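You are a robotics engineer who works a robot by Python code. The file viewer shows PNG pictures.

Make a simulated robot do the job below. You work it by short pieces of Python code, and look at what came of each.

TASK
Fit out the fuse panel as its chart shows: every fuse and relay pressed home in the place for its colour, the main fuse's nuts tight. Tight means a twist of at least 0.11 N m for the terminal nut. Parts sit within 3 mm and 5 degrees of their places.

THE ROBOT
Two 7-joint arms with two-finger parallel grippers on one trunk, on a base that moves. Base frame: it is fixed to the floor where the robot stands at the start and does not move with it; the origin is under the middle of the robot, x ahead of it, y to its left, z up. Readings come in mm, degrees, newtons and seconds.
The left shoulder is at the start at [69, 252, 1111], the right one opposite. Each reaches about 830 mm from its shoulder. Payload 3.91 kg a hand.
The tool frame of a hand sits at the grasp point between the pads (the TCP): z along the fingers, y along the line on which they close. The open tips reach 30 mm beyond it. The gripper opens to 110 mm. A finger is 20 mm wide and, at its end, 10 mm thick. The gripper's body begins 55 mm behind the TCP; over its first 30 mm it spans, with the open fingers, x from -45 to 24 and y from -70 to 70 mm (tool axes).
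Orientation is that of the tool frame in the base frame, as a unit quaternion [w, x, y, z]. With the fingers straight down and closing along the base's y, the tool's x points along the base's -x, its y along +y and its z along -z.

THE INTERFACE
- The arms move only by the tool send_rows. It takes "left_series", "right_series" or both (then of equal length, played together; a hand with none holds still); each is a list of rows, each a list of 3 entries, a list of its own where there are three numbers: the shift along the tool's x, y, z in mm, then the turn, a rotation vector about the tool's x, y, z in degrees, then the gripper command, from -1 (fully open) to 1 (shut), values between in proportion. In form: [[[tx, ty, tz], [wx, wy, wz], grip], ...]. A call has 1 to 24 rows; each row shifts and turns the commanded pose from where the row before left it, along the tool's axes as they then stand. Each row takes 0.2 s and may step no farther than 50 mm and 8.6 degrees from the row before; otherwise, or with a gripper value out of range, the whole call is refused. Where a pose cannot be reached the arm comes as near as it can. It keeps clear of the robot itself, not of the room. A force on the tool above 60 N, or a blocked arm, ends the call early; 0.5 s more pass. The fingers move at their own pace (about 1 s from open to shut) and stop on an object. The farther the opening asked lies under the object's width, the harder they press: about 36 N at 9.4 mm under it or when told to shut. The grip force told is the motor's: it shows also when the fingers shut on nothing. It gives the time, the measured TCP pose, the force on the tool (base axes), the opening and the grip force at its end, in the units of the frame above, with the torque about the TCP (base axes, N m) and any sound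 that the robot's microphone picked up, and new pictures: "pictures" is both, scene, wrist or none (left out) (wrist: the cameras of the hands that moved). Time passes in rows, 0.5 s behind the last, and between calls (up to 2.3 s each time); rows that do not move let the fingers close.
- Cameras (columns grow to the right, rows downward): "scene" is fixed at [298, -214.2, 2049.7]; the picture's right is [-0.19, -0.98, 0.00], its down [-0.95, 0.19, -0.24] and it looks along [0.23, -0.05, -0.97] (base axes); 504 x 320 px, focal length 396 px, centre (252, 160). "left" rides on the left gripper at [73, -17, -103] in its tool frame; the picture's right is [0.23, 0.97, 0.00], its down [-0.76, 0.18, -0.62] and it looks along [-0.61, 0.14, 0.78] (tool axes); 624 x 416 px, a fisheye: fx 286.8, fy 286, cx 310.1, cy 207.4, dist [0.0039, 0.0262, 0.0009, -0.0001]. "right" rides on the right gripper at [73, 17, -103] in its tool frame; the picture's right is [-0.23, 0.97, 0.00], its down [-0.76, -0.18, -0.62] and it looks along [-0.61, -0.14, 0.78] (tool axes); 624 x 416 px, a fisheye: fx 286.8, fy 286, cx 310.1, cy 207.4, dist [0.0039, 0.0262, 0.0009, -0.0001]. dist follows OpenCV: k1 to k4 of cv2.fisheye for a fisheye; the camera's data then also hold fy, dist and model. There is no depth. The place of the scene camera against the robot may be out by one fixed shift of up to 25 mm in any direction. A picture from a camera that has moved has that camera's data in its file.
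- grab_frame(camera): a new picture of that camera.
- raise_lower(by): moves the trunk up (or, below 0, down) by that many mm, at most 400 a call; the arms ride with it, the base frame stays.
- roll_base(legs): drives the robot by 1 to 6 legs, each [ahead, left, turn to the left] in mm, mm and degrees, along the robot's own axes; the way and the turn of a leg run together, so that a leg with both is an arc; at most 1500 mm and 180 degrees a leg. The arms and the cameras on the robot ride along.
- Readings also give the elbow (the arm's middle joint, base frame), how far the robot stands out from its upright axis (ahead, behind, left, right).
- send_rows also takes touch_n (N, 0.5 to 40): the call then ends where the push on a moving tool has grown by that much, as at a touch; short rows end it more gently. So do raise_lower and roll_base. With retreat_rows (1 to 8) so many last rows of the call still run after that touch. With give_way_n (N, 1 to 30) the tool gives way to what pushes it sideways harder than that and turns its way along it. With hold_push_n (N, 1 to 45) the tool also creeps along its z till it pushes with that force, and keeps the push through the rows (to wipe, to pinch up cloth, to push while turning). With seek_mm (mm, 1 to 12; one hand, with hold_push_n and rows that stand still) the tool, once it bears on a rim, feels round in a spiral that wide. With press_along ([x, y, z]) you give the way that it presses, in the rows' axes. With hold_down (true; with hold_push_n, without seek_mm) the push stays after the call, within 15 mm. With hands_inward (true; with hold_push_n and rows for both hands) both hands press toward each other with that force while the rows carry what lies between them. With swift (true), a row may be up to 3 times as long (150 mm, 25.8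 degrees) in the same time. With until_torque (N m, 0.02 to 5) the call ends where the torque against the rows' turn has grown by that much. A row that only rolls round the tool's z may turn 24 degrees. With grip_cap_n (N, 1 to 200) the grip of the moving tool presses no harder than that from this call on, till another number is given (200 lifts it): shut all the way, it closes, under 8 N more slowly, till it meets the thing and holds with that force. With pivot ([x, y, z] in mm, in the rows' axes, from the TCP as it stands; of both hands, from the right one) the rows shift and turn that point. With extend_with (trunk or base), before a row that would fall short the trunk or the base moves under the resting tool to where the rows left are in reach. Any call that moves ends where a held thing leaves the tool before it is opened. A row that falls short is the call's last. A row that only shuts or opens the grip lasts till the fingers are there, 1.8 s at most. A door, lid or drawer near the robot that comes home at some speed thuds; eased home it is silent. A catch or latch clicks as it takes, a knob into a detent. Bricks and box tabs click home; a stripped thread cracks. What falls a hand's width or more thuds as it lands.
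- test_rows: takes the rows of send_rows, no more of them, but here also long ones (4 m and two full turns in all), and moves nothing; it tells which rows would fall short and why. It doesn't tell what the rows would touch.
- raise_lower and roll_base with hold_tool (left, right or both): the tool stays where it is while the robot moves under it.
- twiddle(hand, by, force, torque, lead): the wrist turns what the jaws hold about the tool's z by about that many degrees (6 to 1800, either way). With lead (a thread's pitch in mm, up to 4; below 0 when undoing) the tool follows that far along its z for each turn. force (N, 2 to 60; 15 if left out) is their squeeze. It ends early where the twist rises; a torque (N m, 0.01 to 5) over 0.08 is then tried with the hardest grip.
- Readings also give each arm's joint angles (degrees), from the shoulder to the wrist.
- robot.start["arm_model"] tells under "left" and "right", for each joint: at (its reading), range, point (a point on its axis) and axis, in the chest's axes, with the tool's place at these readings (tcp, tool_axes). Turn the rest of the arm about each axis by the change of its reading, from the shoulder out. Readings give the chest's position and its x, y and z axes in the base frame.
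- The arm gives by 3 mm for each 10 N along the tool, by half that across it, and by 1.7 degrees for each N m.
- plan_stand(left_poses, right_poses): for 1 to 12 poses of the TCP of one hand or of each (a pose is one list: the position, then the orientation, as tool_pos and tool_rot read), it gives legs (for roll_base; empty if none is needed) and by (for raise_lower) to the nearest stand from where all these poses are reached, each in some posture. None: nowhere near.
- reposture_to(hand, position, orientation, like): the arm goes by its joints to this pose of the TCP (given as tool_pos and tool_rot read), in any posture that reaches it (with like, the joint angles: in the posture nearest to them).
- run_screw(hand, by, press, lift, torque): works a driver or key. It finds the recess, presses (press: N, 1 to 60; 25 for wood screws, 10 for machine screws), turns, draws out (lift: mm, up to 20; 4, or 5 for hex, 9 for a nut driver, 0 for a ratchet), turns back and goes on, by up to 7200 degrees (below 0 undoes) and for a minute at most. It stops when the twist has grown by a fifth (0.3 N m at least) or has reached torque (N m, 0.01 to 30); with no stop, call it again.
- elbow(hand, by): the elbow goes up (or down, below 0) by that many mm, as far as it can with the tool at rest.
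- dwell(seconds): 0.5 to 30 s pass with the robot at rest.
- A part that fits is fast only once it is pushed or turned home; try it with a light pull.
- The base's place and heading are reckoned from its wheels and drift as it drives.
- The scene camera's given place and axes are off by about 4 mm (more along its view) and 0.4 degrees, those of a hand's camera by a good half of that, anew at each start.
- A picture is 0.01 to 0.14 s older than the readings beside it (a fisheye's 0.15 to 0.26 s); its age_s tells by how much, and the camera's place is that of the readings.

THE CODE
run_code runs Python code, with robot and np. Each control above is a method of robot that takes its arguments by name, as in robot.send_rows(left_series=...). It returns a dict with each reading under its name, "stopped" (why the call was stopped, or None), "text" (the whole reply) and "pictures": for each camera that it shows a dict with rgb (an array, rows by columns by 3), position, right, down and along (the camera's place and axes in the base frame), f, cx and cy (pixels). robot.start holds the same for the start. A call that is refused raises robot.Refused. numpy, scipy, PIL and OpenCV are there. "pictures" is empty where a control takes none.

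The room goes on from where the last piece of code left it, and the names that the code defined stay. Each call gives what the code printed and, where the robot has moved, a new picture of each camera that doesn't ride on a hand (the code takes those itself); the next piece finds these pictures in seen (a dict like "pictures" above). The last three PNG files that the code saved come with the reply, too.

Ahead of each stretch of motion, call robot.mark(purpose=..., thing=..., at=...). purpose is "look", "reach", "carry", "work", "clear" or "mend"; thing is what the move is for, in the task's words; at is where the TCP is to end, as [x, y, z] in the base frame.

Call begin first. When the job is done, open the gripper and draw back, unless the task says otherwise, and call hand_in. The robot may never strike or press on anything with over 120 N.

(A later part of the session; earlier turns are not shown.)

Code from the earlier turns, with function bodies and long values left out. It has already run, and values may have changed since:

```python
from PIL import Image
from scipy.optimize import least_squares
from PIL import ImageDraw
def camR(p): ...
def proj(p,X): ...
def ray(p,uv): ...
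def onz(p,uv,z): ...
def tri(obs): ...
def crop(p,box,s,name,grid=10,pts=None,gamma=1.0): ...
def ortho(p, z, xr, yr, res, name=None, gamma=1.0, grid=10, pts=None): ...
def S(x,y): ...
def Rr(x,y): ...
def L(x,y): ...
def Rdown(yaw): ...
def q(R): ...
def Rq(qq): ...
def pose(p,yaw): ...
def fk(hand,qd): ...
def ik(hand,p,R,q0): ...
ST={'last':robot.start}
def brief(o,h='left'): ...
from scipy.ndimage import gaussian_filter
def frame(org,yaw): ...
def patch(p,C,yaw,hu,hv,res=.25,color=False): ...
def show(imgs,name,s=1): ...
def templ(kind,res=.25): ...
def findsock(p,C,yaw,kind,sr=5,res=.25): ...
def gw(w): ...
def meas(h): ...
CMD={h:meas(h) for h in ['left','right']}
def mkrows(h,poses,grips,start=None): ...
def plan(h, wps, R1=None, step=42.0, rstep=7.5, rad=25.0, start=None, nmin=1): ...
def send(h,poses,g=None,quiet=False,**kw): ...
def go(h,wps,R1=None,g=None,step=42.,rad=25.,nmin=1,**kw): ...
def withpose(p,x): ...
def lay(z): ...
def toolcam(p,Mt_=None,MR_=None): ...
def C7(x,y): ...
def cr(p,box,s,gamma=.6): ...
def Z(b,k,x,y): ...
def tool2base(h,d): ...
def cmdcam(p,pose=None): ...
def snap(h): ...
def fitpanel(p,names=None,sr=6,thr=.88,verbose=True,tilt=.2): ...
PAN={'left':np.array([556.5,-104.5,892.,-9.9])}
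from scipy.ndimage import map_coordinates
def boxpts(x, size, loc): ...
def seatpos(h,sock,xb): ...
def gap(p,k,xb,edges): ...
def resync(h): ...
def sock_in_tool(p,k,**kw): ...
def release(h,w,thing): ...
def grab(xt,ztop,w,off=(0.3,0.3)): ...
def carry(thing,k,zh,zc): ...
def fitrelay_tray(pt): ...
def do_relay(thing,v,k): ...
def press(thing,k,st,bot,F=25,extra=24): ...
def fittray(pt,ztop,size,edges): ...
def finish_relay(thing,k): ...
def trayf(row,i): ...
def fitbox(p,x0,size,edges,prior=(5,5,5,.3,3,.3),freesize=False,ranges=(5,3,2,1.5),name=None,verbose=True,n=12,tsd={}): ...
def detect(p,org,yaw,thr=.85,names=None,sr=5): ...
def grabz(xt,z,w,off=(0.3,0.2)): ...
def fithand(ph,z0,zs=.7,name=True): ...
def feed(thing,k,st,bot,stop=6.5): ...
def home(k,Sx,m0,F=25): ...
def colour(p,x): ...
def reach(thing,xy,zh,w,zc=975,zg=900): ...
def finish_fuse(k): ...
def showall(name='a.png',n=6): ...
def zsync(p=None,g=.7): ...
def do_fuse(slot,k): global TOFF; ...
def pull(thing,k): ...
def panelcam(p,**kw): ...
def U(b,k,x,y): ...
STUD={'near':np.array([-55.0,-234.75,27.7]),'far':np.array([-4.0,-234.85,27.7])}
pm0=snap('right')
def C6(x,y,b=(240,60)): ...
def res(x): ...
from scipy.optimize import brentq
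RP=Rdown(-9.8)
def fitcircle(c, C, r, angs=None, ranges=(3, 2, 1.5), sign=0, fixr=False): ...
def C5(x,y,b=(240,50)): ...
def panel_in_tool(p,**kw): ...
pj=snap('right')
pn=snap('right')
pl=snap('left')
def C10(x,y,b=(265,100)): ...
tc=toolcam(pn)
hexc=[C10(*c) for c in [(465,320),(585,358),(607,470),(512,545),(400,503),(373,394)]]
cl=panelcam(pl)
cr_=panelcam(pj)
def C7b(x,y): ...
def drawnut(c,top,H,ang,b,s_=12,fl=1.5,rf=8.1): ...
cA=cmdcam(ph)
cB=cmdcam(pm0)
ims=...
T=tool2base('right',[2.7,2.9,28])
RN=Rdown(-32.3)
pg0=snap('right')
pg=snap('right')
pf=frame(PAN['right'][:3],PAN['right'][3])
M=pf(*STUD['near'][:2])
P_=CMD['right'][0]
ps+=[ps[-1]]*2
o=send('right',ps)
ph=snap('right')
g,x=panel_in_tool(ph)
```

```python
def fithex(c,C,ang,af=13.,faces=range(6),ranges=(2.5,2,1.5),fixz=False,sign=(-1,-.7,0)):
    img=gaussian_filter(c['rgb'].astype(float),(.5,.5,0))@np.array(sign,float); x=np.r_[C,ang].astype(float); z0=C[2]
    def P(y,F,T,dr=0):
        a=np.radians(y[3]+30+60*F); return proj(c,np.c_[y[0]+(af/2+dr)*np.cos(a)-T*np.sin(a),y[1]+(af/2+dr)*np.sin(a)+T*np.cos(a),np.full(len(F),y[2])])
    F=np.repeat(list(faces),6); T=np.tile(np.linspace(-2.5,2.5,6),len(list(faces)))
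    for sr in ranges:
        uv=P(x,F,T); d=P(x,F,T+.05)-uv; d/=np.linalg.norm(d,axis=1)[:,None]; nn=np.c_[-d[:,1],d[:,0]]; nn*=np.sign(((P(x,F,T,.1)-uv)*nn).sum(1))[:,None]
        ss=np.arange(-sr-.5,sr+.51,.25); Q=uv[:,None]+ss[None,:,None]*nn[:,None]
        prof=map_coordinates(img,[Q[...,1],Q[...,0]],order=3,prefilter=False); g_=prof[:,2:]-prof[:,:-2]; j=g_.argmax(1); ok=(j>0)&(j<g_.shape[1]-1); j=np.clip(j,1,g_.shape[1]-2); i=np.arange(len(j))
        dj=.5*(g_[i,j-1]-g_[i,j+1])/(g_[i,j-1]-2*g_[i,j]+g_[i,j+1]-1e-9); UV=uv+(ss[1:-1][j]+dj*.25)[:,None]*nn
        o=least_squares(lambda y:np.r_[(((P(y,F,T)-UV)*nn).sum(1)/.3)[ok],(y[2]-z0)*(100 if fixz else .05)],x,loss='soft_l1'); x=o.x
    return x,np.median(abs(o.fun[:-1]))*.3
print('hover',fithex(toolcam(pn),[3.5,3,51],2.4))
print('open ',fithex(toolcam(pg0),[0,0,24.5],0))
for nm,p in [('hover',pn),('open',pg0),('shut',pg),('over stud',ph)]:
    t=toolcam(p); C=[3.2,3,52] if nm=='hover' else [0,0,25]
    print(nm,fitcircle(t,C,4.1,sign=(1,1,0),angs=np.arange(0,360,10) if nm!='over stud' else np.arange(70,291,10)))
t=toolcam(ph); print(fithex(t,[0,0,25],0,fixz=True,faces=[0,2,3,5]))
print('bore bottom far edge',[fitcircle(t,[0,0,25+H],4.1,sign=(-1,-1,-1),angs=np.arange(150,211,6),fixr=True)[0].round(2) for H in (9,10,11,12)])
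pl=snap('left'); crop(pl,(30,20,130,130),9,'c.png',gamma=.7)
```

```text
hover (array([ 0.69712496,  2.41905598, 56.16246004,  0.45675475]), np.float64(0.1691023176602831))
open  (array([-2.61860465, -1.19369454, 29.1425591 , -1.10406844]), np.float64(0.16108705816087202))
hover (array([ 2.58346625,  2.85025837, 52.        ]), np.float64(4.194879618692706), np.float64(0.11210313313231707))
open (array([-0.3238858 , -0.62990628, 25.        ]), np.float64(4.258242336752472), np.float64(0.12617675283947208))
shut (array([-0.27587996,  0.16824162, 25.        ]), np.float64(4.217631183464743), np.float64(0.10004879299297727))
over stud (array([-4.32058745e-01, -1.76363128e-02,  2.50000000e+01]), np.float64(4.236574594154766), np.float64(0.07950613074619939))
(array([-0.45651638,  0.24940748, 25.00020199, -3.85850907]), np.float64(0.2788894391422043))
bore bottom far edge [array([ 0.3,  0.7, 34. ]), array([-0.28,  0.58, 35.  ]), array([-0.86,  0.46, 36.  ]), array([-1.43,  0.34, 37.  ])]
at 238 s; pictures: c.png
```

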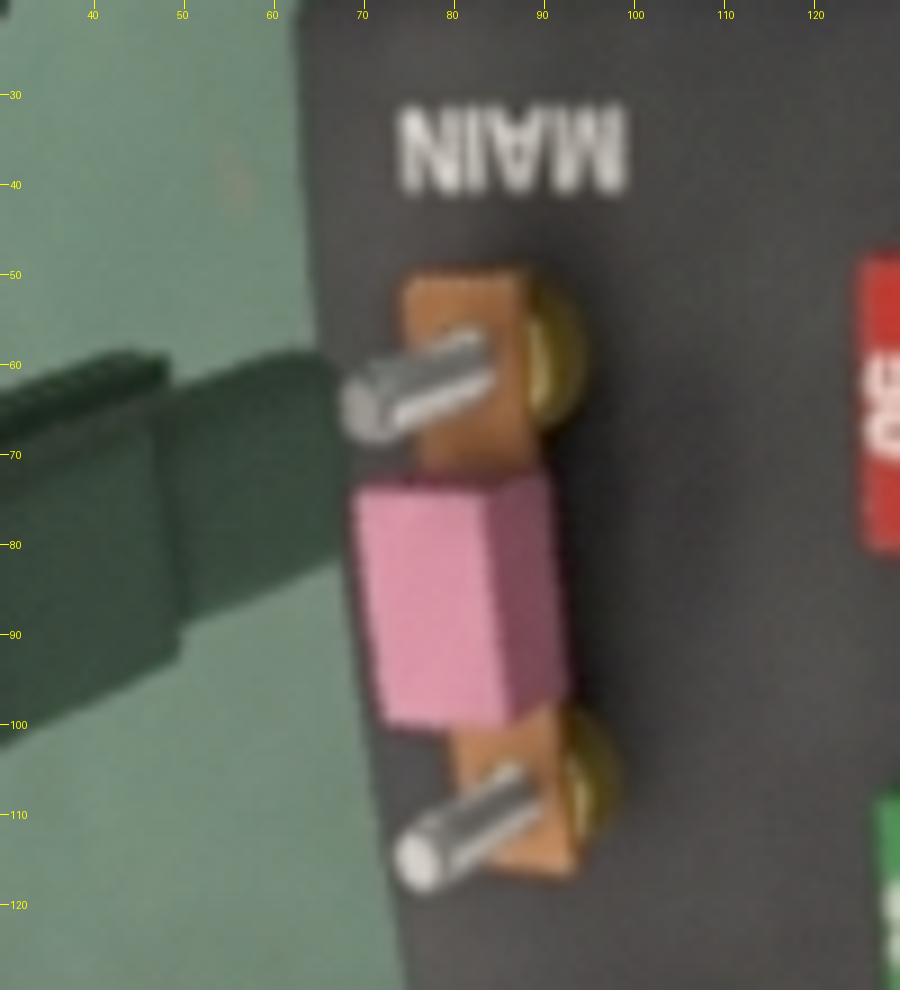

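```python
PAN['right']=x[:4].copy()
Sx=tool2base('right',[-0.1,0.37,12.8]); m0=meas('right')[0]-CMD['right'][0]
robot.mark(purpose='carry',thing='terminal nut onto the near stud',at=Sx.tolist())
o=send('right',[(Sx+[0,0,dz],RP) for dz in (9,5,2,0,-2,-4,-6,-8,-10)],touch_n=3)
hgt=meas('right')[0]-m0-Sx; print('over stud top',hgt.round(1))
if o['stopped']: CMD['right']=(Sx+[0,0,hgt[2]],RP)
pj=snap('right'); crop(pj,(265,100,365,200),10,'b.png',gamma=.7)
g,x=panel_in_tool(pj); print('stud top in tool',g(STUD['near']).round(2))
print(fitcircle(toolcam(pj),[-.8,0,25.7],4.1,sign=(1,1,0),angs=np.arange(70,291,10)))
pl=snap('left'); crop(pl,(30,20,130,130),9,'c.png',gamma=.7)
```

```text
t 239.3 stop: stopped in row 6 (right hand): the force on the tool changed by as much as was asked; the commanded pose now lies on the row's line, as far along as the tool got pos [463.7, -327.7, 958.8] rv [ 0.11  0.11 -9.64] F [0.1, -0.3, -0.4] M [0.0, 0.0, 0.0] w 12.2 gf 19.7
    ["right joints allow a turn about the tool's z of: [260.0, -90.0]", "stopped in row 6 (right hand): the force on the tool changed by as much as was asked; the commanded pose now lies on the row's line, as far along as the tool got"]
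    meas-cmd [ 0.36 -0.42  9.6 ] [0.12 0.1  0.16] q [126.3, 3.3, -89.2, 109.1, -82.8, 88.7, -74.2] chest z 1118.1
over stud top [ 1.3 -0.6 -0.3]
panel [ 5.5801e+02 -1.0502e+02  8.9615e+02 -9.8800e+00  5.0000e-02 -1.1000e-01] n ['L1', 'L2', 'L3', 'L4', 'L7', 'L8', 'L9', 'L10', 'L11', 'L12', 'LM'] rms px 0.03
stud top in tool [-0.08  0.42 35.41]
(array([-0.86149915, -0.16708503, 25.7       ]), np.float64(4.2753148243034484), np.float64(0.13120191644787849))
at 239 s; pictures: scene, b.png, c.png
```

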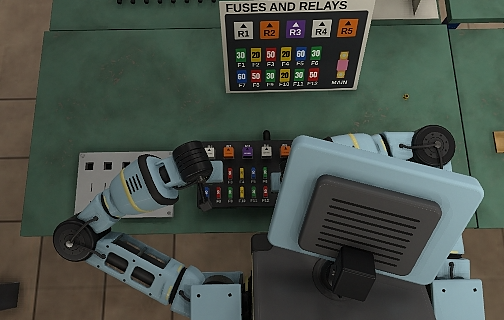

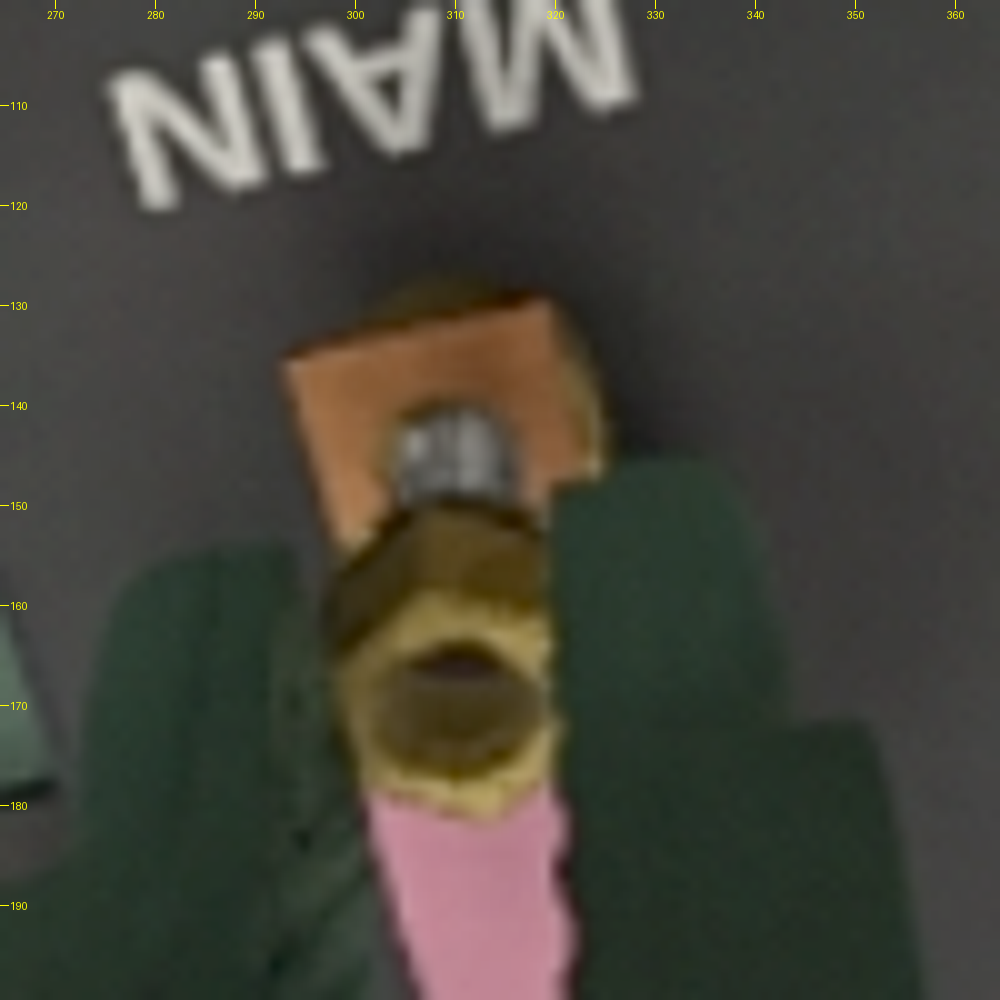

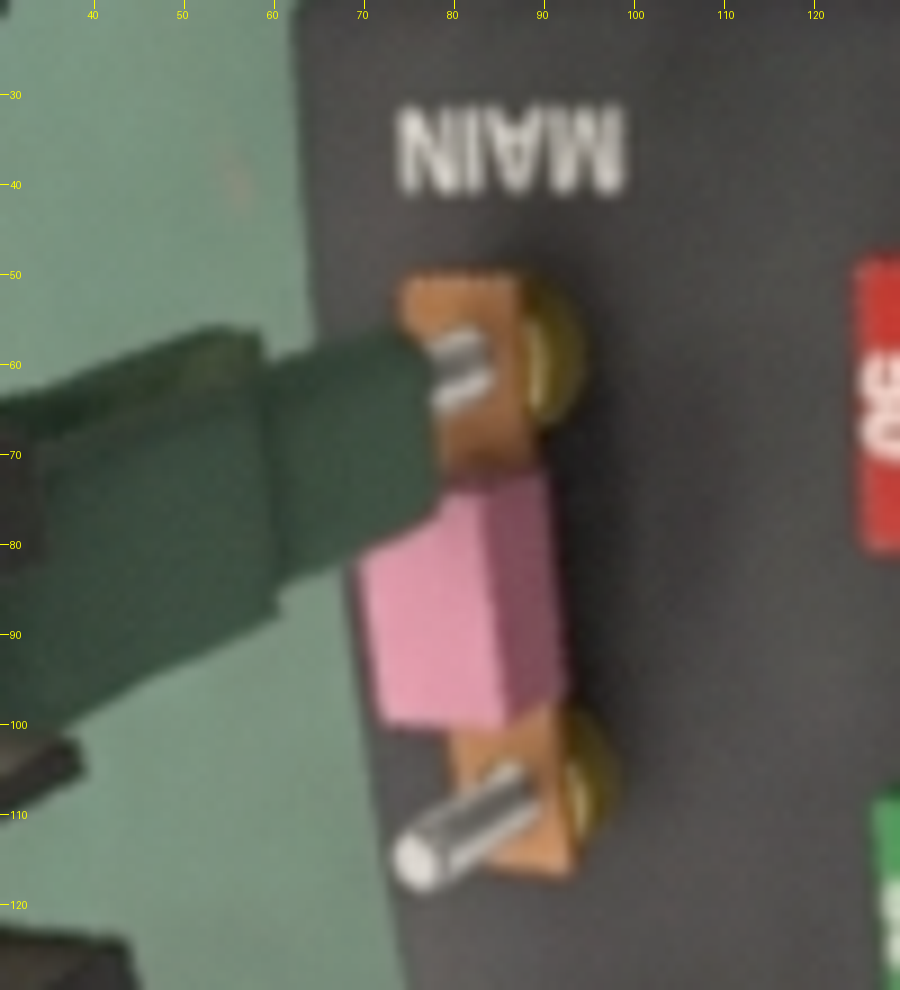

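```python
YAW=[-9.8]
robot.mark(purpose='work',thing='screw the near terminal nut on',at=CMD['right'][0].tolist())
P_=tool2base('right',[0.1,0.4,0])
ps=[(P_,RP)]; y=YAW[0]
for d in [8,14]+[18]*11+[12,8]:
    y-=d; ps.append((P_,Rdown(y)))
ps+=[ps[-1]]
z_start=meas('right')[0][2]
o=send('right',ps,hold_push_n=4,until_torque=0.12); YAW[0]=y
print(o['text'].split('\n')[9:16], 'dz',meas('right')[0][2]-z_start)
pk=snap('right'); crop(pk,(0,0,624,416),2,'a.png',grid=0); crop(pk,(265,100,365,200),10,'b.png',gamma=.7)
pl=snap('left'); crop(pl,(30,20,130,130),9,'c.png',gamma=.7)
```

```text
t 243.1 stop: None pos [463.1, -327.5, 946.7] rv [ -0.4    0.13 110.04] F [-0.5, -4.1, 4.0] M [-0.06, 0.02, 0.01] w 12.2 gf 19.4
    ["right joints allow a turn about the tool's z of: [10.0, -330.0]"]
    meas-cmd [ -0.21  -0.64 -12.2 ] [-0.29 -0.22 -0.16] q [134.2, 2.3, -97.9, 109.2, -78.0, 78.8, 164.7] chest z 1118.1
['right_tool_pos: [463.1, -327.5, 946.7]', 'right_tool_rot: [0.001, 0.819, -0.573, 0.003]', 'right_contact_force: [-0.5, -4.1, 4.0]', 'right_moment: [-0.06, 0.02, 0.01]', 'right_grip_width: 12.2', 'right_grasp_force: 19.4', 'right_joint angles: [134.2, 2.3, -97.9, 109.2, -78.0, 78.8, 164.7]'] dz -12.099999999999909
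at 243 s; pictures: scene, a.png, b.png, c.png
```

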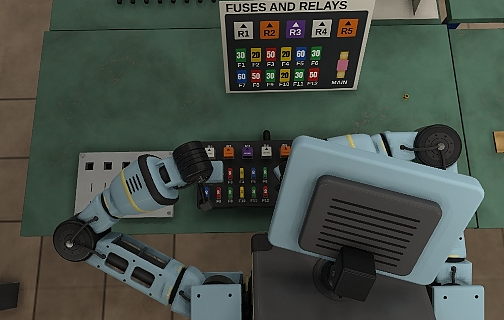

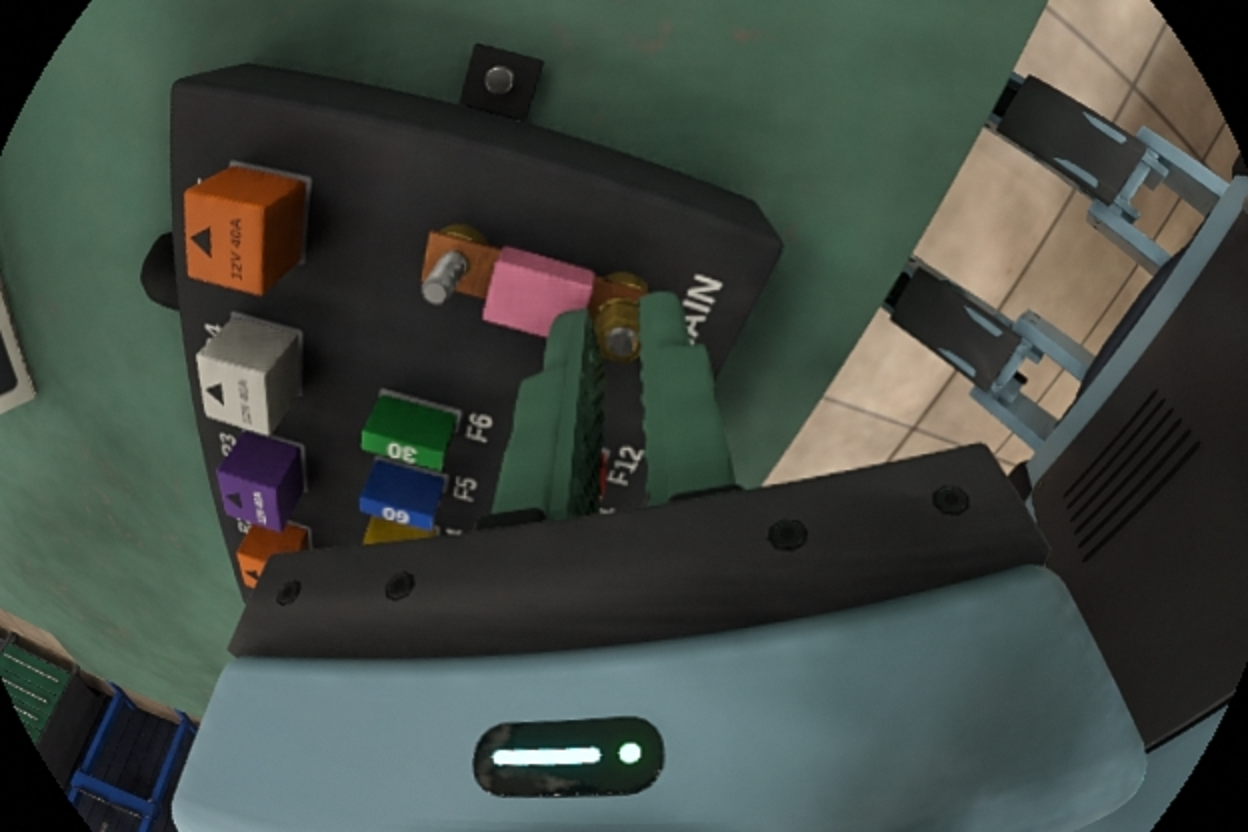

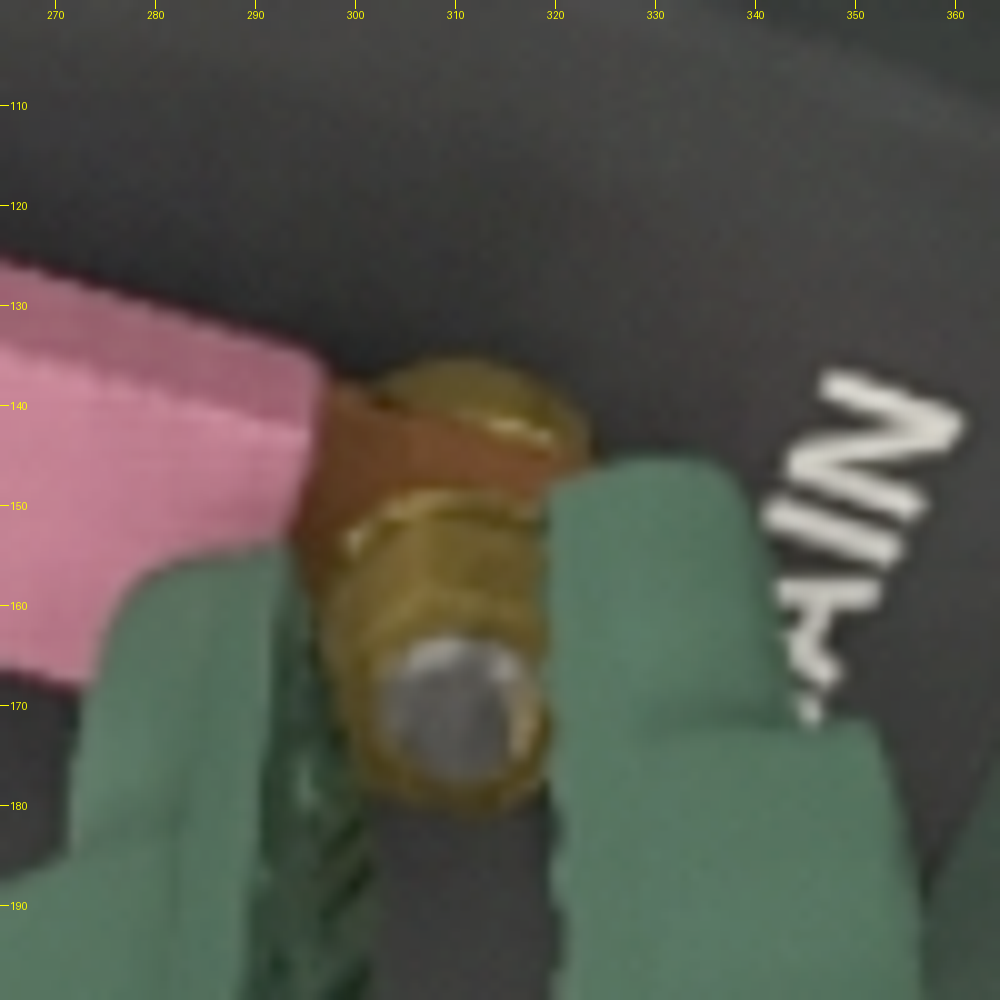

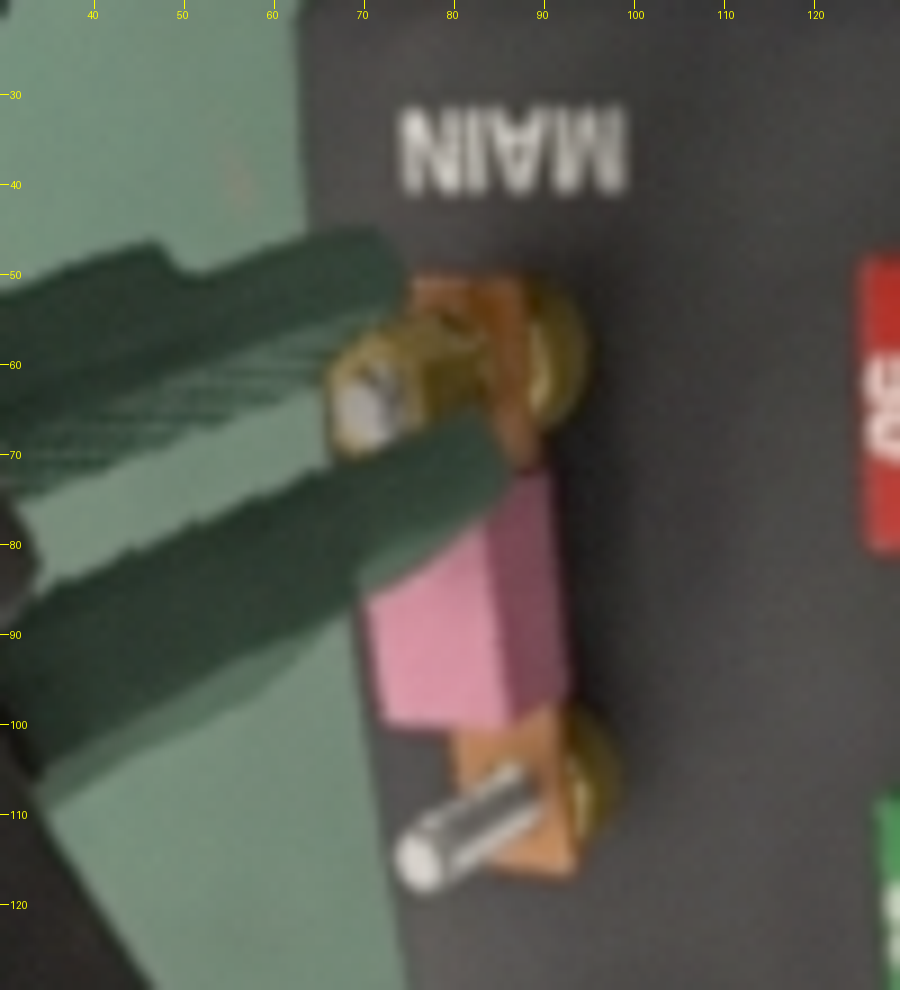

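```python
CMD['right']=(CMD['right'][0]-[0,0,12.1],CMD['right'][1]); pk['cmd']=CMD['right']
try:
    g,x=panel_in_tool(pk,thr=.8); print('near',g(STUD['near']).round(2),'far',g(STUD['far']).round(2))
except Exception as e: print(e)
t=toolcam(pk)
a,b=(310.2,170.8),(435/2-.25,293/2-.25)
zt=brentq(lambda z:np.linalg.norm(onz(t,a,z)-onz(t,b,z))-51,0,100); print(zt,onz(t,a,zt).round(2),onz(t,b,zt).round(2))
crop(pk,(195,100,345,200),8,'b.png',gamma=.7)
print(ST['last']['text'])
```

```text
panel [ 5.6683e+02 -1.0902e+02  8.9623e+02 -1.2400e+01  4.0000e-02  3.0000e-02] n ['L5', 'L6', 'L12', 'LM'] rms px 0.05
near [-0.55  0.44 22.99] far [ 27.01 -42.47  23.02]
25.688802816611535 [-0.73 -0.   25.69] [ 25.86 -43.52  25.69]
t: 243.1
left_tool_pos: [515.7, -106.1, 1039.0]
left_tool_rot: [-0.002, 0.086, 0.996, 0.0]
left_contact_force: [0.9, 0.1, -0.2]
left_moment: [-0.01, 0.04, 0.02]
left_grip_width: 20.7
left_grasp_force: 0.0
left_joint angles: [126.0, 67.9, -72.4, 131.7, -71.4, 105.9, -113.2]
left_elbow: [421.0, 176.1, 1135.4]
right_tool_pos: [463.1, -327.5, 946.7]
right_tool_rot: [0.001, 0.819, -0.573, 0.003]
right_contact_force: [-0.5, -4.1, 4.0]
right_moment: [-0.06, 0.02, 0.01]
right_grip_width: 12.2
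right_grasp_force: 19.4
right_joint angles: [134.2, 2.3, -97.9, 109.2, -78.0, 78.8, 164.7]
right_elbow: [456.8, -628.9, 1190.6]
right joints allow a turn about the tool's z of: [10.0, -330.0]
trunk travel left (down, up): [-373.0, 141.0]
robot x, y, heading: [109.3, -328.7, -9.4]
stands out: [461.0, 300.0, 618.0, 313.0]
chest position: [163.7, -339.3, 1118.1]
chest axes: [[0.8612, -0.1473, -0.4865], [0.1688, 0.9857, 0.0003], [0.4795, -0.0824, 0.8737]]
at 243 s; pictures: b.png
```

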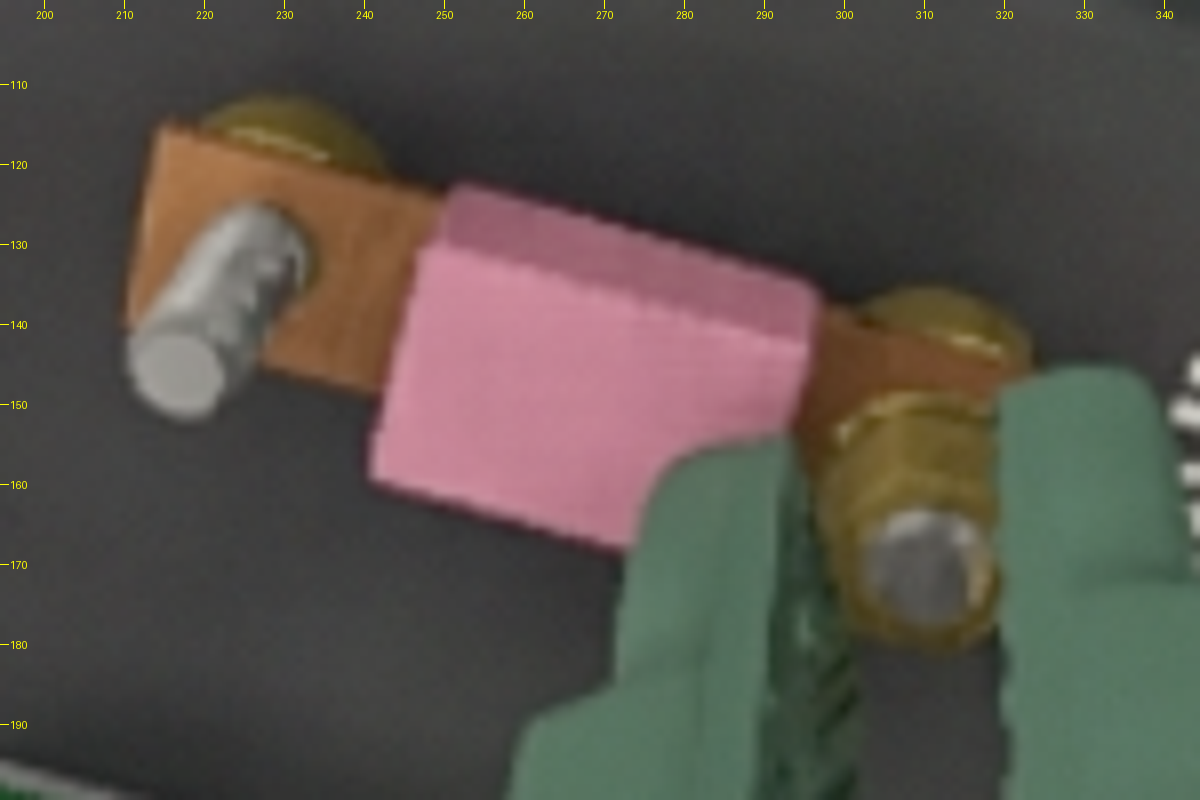

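```python
P_,R_=CMD['right']; CMD['right']=(P_-[0,0,1.5],R_)
o=send('right',[(P_+[0,0,.5],R_),(P_+[0,0,1.5],R_),(P_+[0,0,1.5],R_)],gw(21)) if False else send('right',[CMD['right']],gw(21),quiet=True)
ps=[(P_+[0,0,1.5],R_)]; y=YAW[0]
for d in [10,20,24,20,16]:
    y+=d; ps.append((P_+[0,0,1.5],Rdown(y)))
ps+=[ps[-1]]*2
o=send('right',ps); YAW[0]=y
pk=snap('right'); crop(pk,(0,0,624,416),2,'a.png',grid=0); crop(pk,(255,90,375,200),9,'b.png',gamma=.7)
pl=snap('left'); crop(pl,(30,20,130,130),9,'c.png',gamma=.7)
```

```text
t 245.9 stop: None pos [462.0, -327.3, 947.9] rv [  -0.32    0.   -159.61] F [0.1, -0.2, 0.6] M [0.0, 0.04, 0.0] w 21.4 gf 0.2
    ["right joints allow a turn about the tool's z of: [100.0, -240.0]"]
    meas-cmd [-1.31 -0.44 -0.4 ] [-0.04  0.23  0.19] q [129.3, 3.1, -93.2, 109.2, -81.2, 84.1, 75.3] chest z 1117.4
at 246 s; pictures: scene, a.png, b.png, c.png
```

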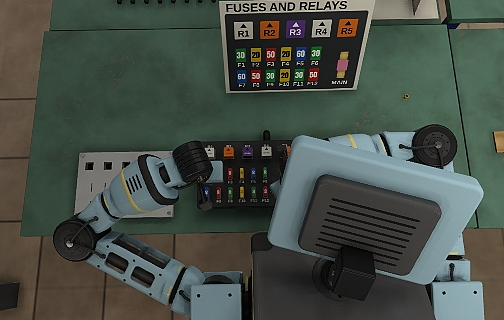

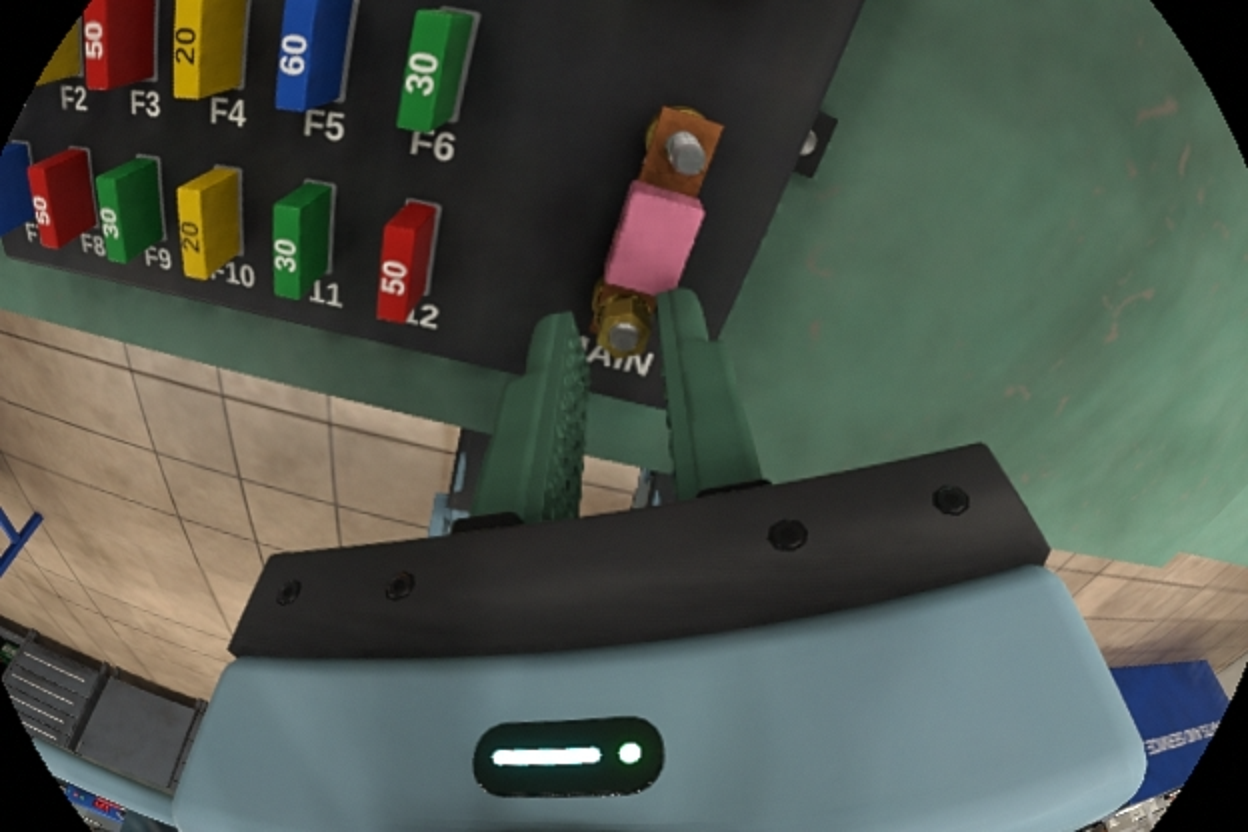

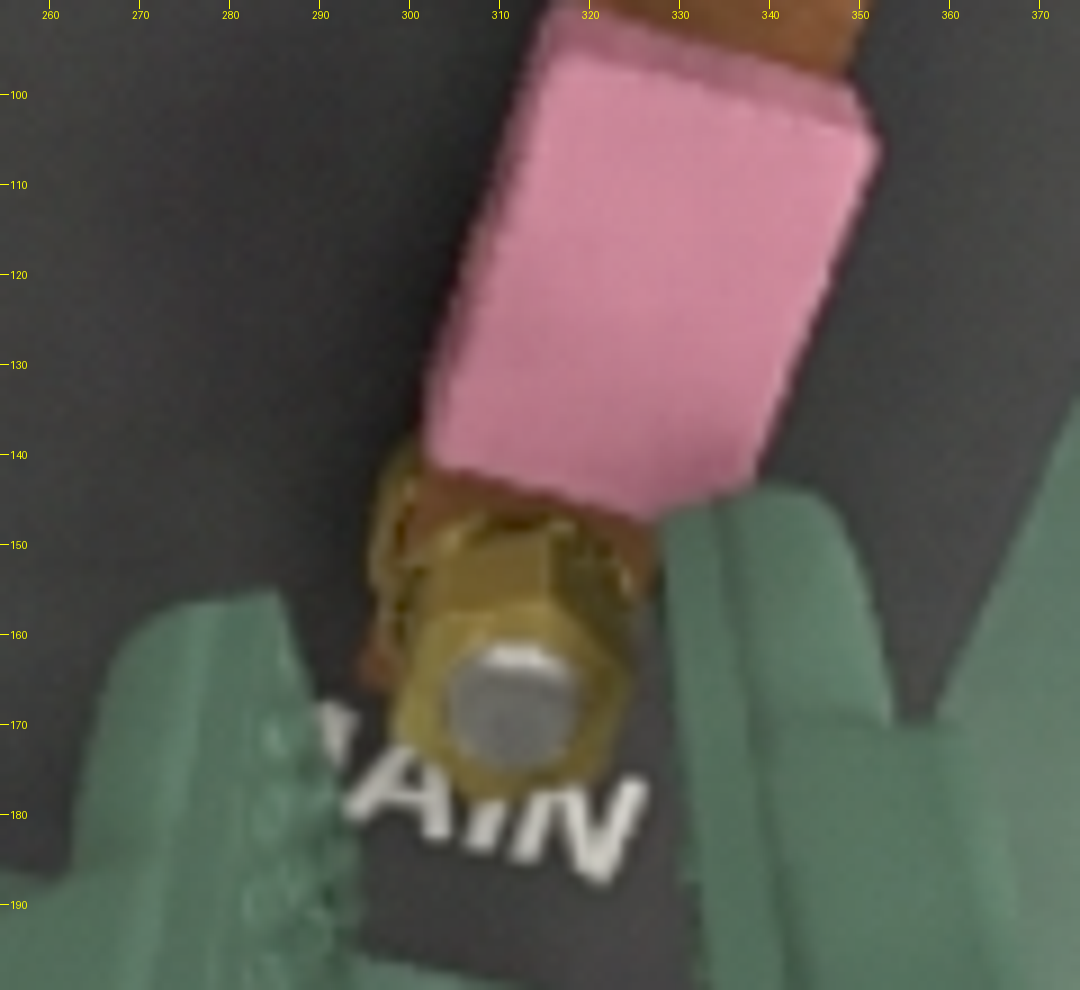

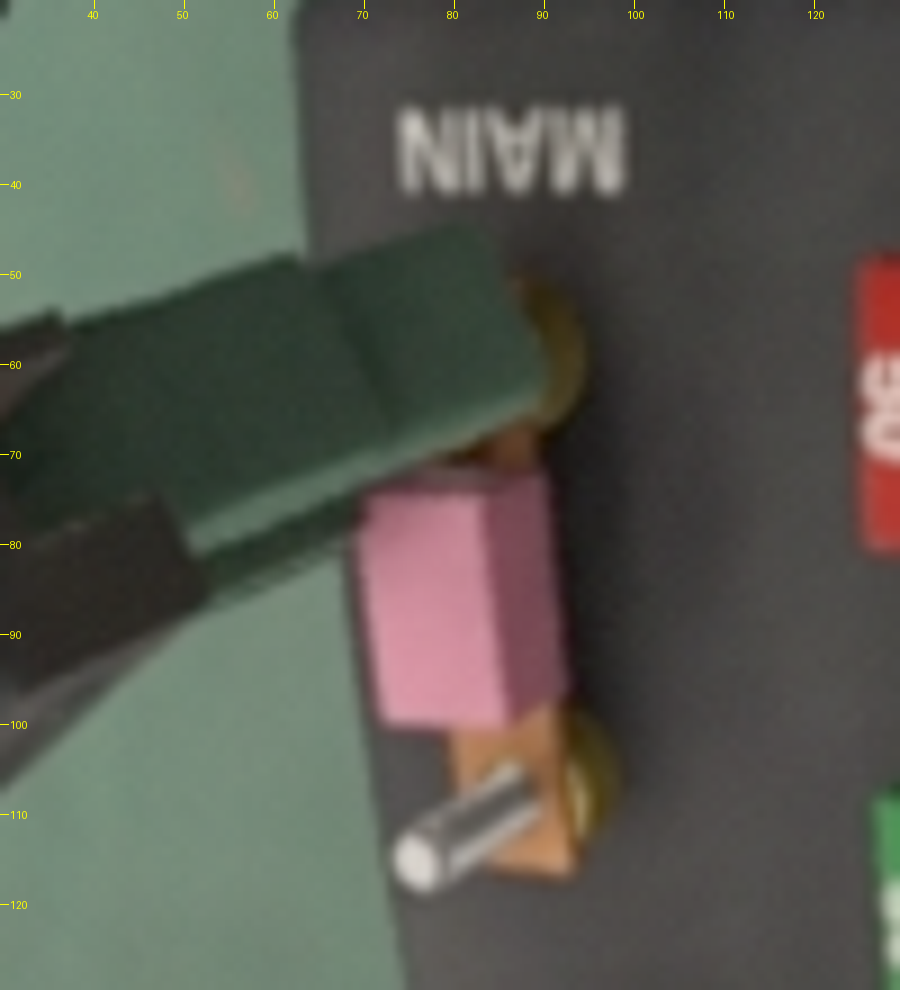

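```python
def local(p,z0,other=None,vis=None):
    t=toolcam(p)
    S,r_,e=fitcircle(t,[0,0,z0],3.2,sign=(0,0,-1),ranges=(3,2,1.5)); return S,r_,e
t=toolcam(pk)
print('near',onz(t,(311.2,168.5),24.7).round(2),fitcircle(t,onz(t,(311.2,168.5),24.7),3.6,sign=(0,0,-1)))
uvf=(686/2-.25,155/2-.25); F_,rf,e=fitcircle(t,onz(t,uvf,24.7),3.2,sign=(-1,-1,-1)); print('far',F_,rf,e)
N_=fitcircle(t,onz(t,(311.2,168.5),24.7),3.6,sign=(0,0,-1))[0]; print(np.linalg.norm(F_-N_),np.degrees(np.arctan2(*(F_-N_)[[1,0]])))
try:
    sv=PAN['right'].copy(); g,x=panel_in_tool(pk,names=['L2','L3','L4','L5'],thr=.8); print('near',g(STUD['near']).round(2),'far',g(STUD['far']).round(2))
except Exception as e: print(e)
def C9(x,y): return (255+x/9-.5,90+y/9-.5)
for z in (24.7,25.7,26.7):
    X=np.array([onz(t,C9(*c),z) for c in [(445,611),(551,606),(633,678),(605,778),(480,803),(389,718)]]); m=X.mean(0); d=X-m
    print(z,m.round(2),(np.linalg.norm(d,axis=1).mean()*np.sqrt(3)).round(2),((np.degrees(np.arctan2(d[:,1],d[:,0])))%60).round(1))
print('body',[[onz(t,C9(*c),z).round(1) for c in [(437,462),(570,50),(880,140)]] for z in (32.2,)])
```

```text
near [ 1.12  0.97 24.7 ] (array([ 1.34459203,  1.13599361, 24.7       ]), np.float64(4.158339121401938), np.float64(0.2791576054959917))
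far [45.06597967 25.99958083 24.7       ] 4.15837091325011 0.42478844848637803
50.29669677375518 29.62613132774968
panel [ 5.5766e+02 -1.0575e+02  8.9531e+02 -9.8500e+00 -3.0000e-02  0.0000e+00] n ['L2', 'L3', 'L4', 'L5'] rms px 0.04
near [-0.26  0.7  25.17] far [43.84 26.33 25.17]
24.7 [ 1.75  1.54 24.7 ] 12.51 [38.4 30.1 30.5 29.1 30.3 34.2]
25.7 [ 1.17  1.41 25.7 ] 12.61 [38.4 30.1 30.5 29.1 30.3 34.2]
26.7 [ 0.6   1.28 26.7 ] 12.71 [38.4 30.1 30.5 29.1 30.3 34.2]
body [[array([14.4, -0.3, 32.2]), array([37.2, 12.7, 32.2]), array([28.5, 28.3, 32.2])]]
at 246 s; pictures: none, as the robot has not moved
```

```python
def rollrows(P_,y0,y1,mx=24):
    D=y1-y0; n=int(np.ceil(abs(D)/mx))
    while True:
        w=np.ones(n)
        if n>=3: w[0]=.55; w[-1]=.5
        w/=w.sum()
        if w.max()*abs(D)<=mx-.01: break
        n+=1
    return [(P_,Rdown(y0+D*t)) for t in np.cumsum(w)]
Y0=-9.8
P_=tool2base('right',[.3,.8,-.4])
o=send('right',[(P_,CMD['right'][1])]+rollrows(P_,YAW[0],Y0+60),gw(21),quiet=True); YAW[0]=Y0+60
o=send('right',[CMD['right']],1.0); z0=meas('right')[0][2]
pa=snap('right')
ps=rollrows(P_,YAW[0],Y0-240); o=send('right',ps+[ps[-1]],hold_push_n=2,until_torque=0.12); YAW[0]=Y0-240
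print('dz',meas('right')[0][2]-z0)
pk=snap('right'); show([cr(pa,(270,120,350,200),8,.7),cr(pk,(270,120,350,200),8,.7)],'b.png')
pl=snap('left'); crop(pl,(30,20,130,130),9,'c.png',gamma=.7)
```

```text
t 249.5 stop: None pos [463.6, -326.5, 947.5] rv [ 0.    0.12 50.05] F [-0.5, 1.1, 0.2] M [0.02, 0.0, 0.01] w 12.0 gf 19.1
    ["right joints allow a turn about the tool's z of: [310.0, -30.0]"]
    meas-cmd [-0.27  1.01 -1.2 ] [-0.05  0.1  -0.15] q [121.1, 3.0, -87.3, 109.0, -86.9, 92.1, -133.7] chest z 1122.0
t 253.7 stop: None pos [463.8, -326.7, 946.3] rv [  0.27  -0.   109.79] F [-2.9, 0.7, 2.5] M [0.06, 0.0, 0.05] w 12.0 gf 19.2
    ["right joints allow a turn about the tool's z of: [20.0, -330.0]"]
    meas-cmd [-0.07  0.81 -2.4 ] [ 0.13  0.19 -0.41] q [125.1, 3.2, -90.9, 109.1, -84.1, 87.3, 166.1] chest z 1122.0
dz -1.2000000000000455
at 254 s; pictures: scene, b.png, c.png
```

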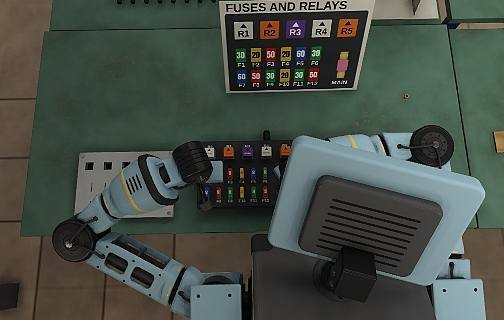

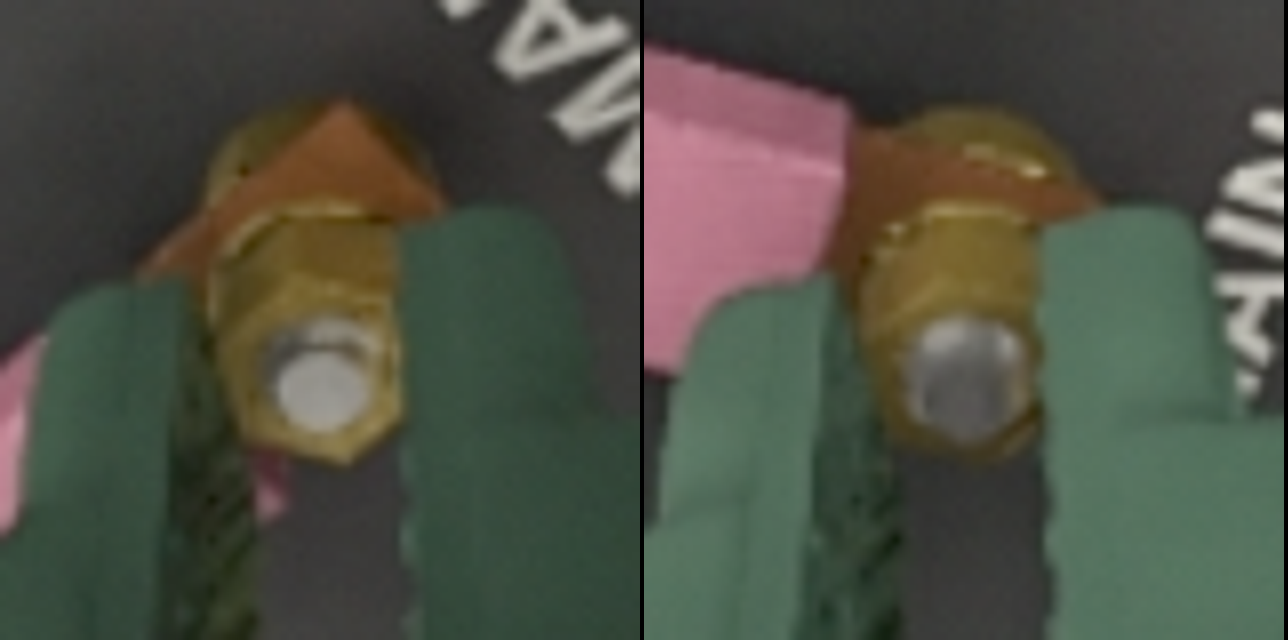

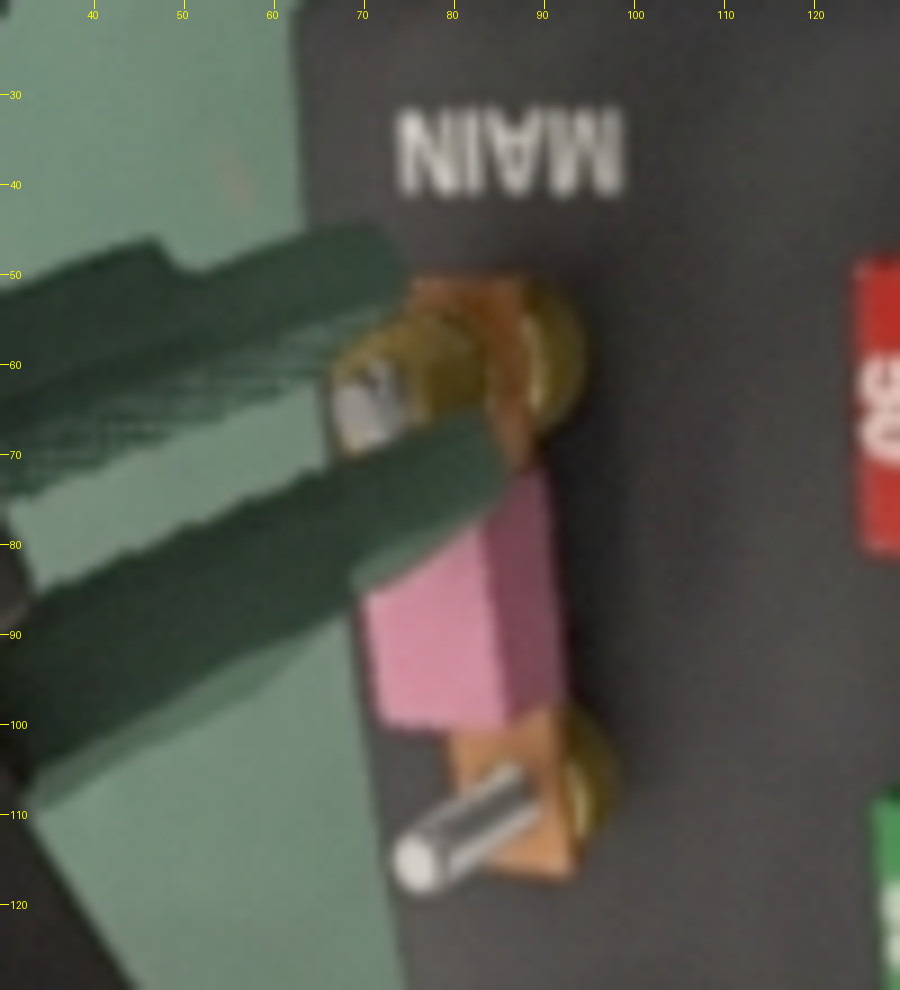

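```python
PK=[pk]
def longstroke(P_,lift):
    o=send('right',[CMD['right']],gw(21),quiet=True)
    o=send('right',[(P_,CMD['right'][1])]+rollrows(P_,YAW[0],Y0+60),gw(21),quiet=True); YAW[0]=Y0+60
    o=send('right',[CMD['right']],1.0); pa=snap('right')
    assert 11<o['right_grip_width']<13.5
    ps=rollrows(P_,YAW[0],Y0-240); o=send('right',ps+[ps[-1]],until_torque=0.12); YAW[0]=Y0-240
    return pa,snap('right')
CMD['right']=(P_-[0,0,2.4],CMD['right'][1])   # the push left the aim about 2.4 mm lower
P_=P_+[-.3,-.3,-.3]
pa,pk=longstroke(P_,0); PK.append(pk)
show([cr(pa,(270,120,350,200),7,.7),cr(PK[0],(270,120,350,200),7,.7),cr(pk,(270,120,350,200),7,.7)],'b.png')
pl=snap('left'); crop(pl,(30,20,130,130),9,'c.png',gamma=.7)
```

```text
t 258.9 stop: None pos [462.9, -327.4, 949.4] rv [ 0.12  0.12 50.41] F [-2.5, 2.6, 2.1] M [-0.02, -0.01, -0.09] w 7.2 gf 21.6
    ["right joints allow a turn about the tool's z of: [320.0, -30.0]"]
    meas-cmd [-0.67  0.41  1.  ] [0.06 0.15 0.21] q [119.4, 3.0, -85.1, 109.1, -88.0, 94.5, -133.9] chest z 1118.5
Traceback (most recent call last):
  File "code71", line 12, in <module>
    pa,pk=longstroke(P_,0); PK.append(pk)
          ~~~~~~~~~~^^^^^^
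  File "code71", line 7, in longstroke
    assert 11<o['right_grip_width']<13.5
           ^^^^^^^^^^^^^^^^^^^^^^^^^^^^^
AssertionError
at 259 s; pictures: scene
```

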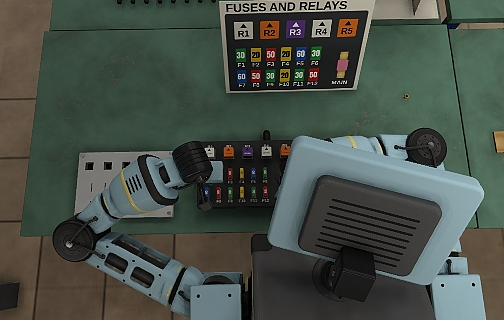

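```python
pa=snap('right'); crop(pa,(265,100,365,200),9,'b.png',gamma=.7); crop(pa,(0,0,624,416),2,'a.png',grid=0)
pl=snap('left'); crop(pl,(30,20,130,130),9,'c.png',gamma=.7)
g,x=panel_in_tool(pa,thr=.85); print('near',g(STUD['near']).round(2))
print(robot.test_rows(right_series=[[[0,0,0],[0,0,20],-.6]]))
```

```text
panel [ 5.5810e+02 -1.0634e+02  8.9336e+02 -9.9900e+00  1.0000e-02 -1.0000e-02] n ['L11', 'L12', 'LM'] rms px 0.01
near [ 0.38  0.16 27.41]
{'stopped': None, 'text': 'every row is in reach', 'every row is in reach': '', 'pictures': {}}
at 259 s; pictures: scene, b.png, a.png, c.png
```

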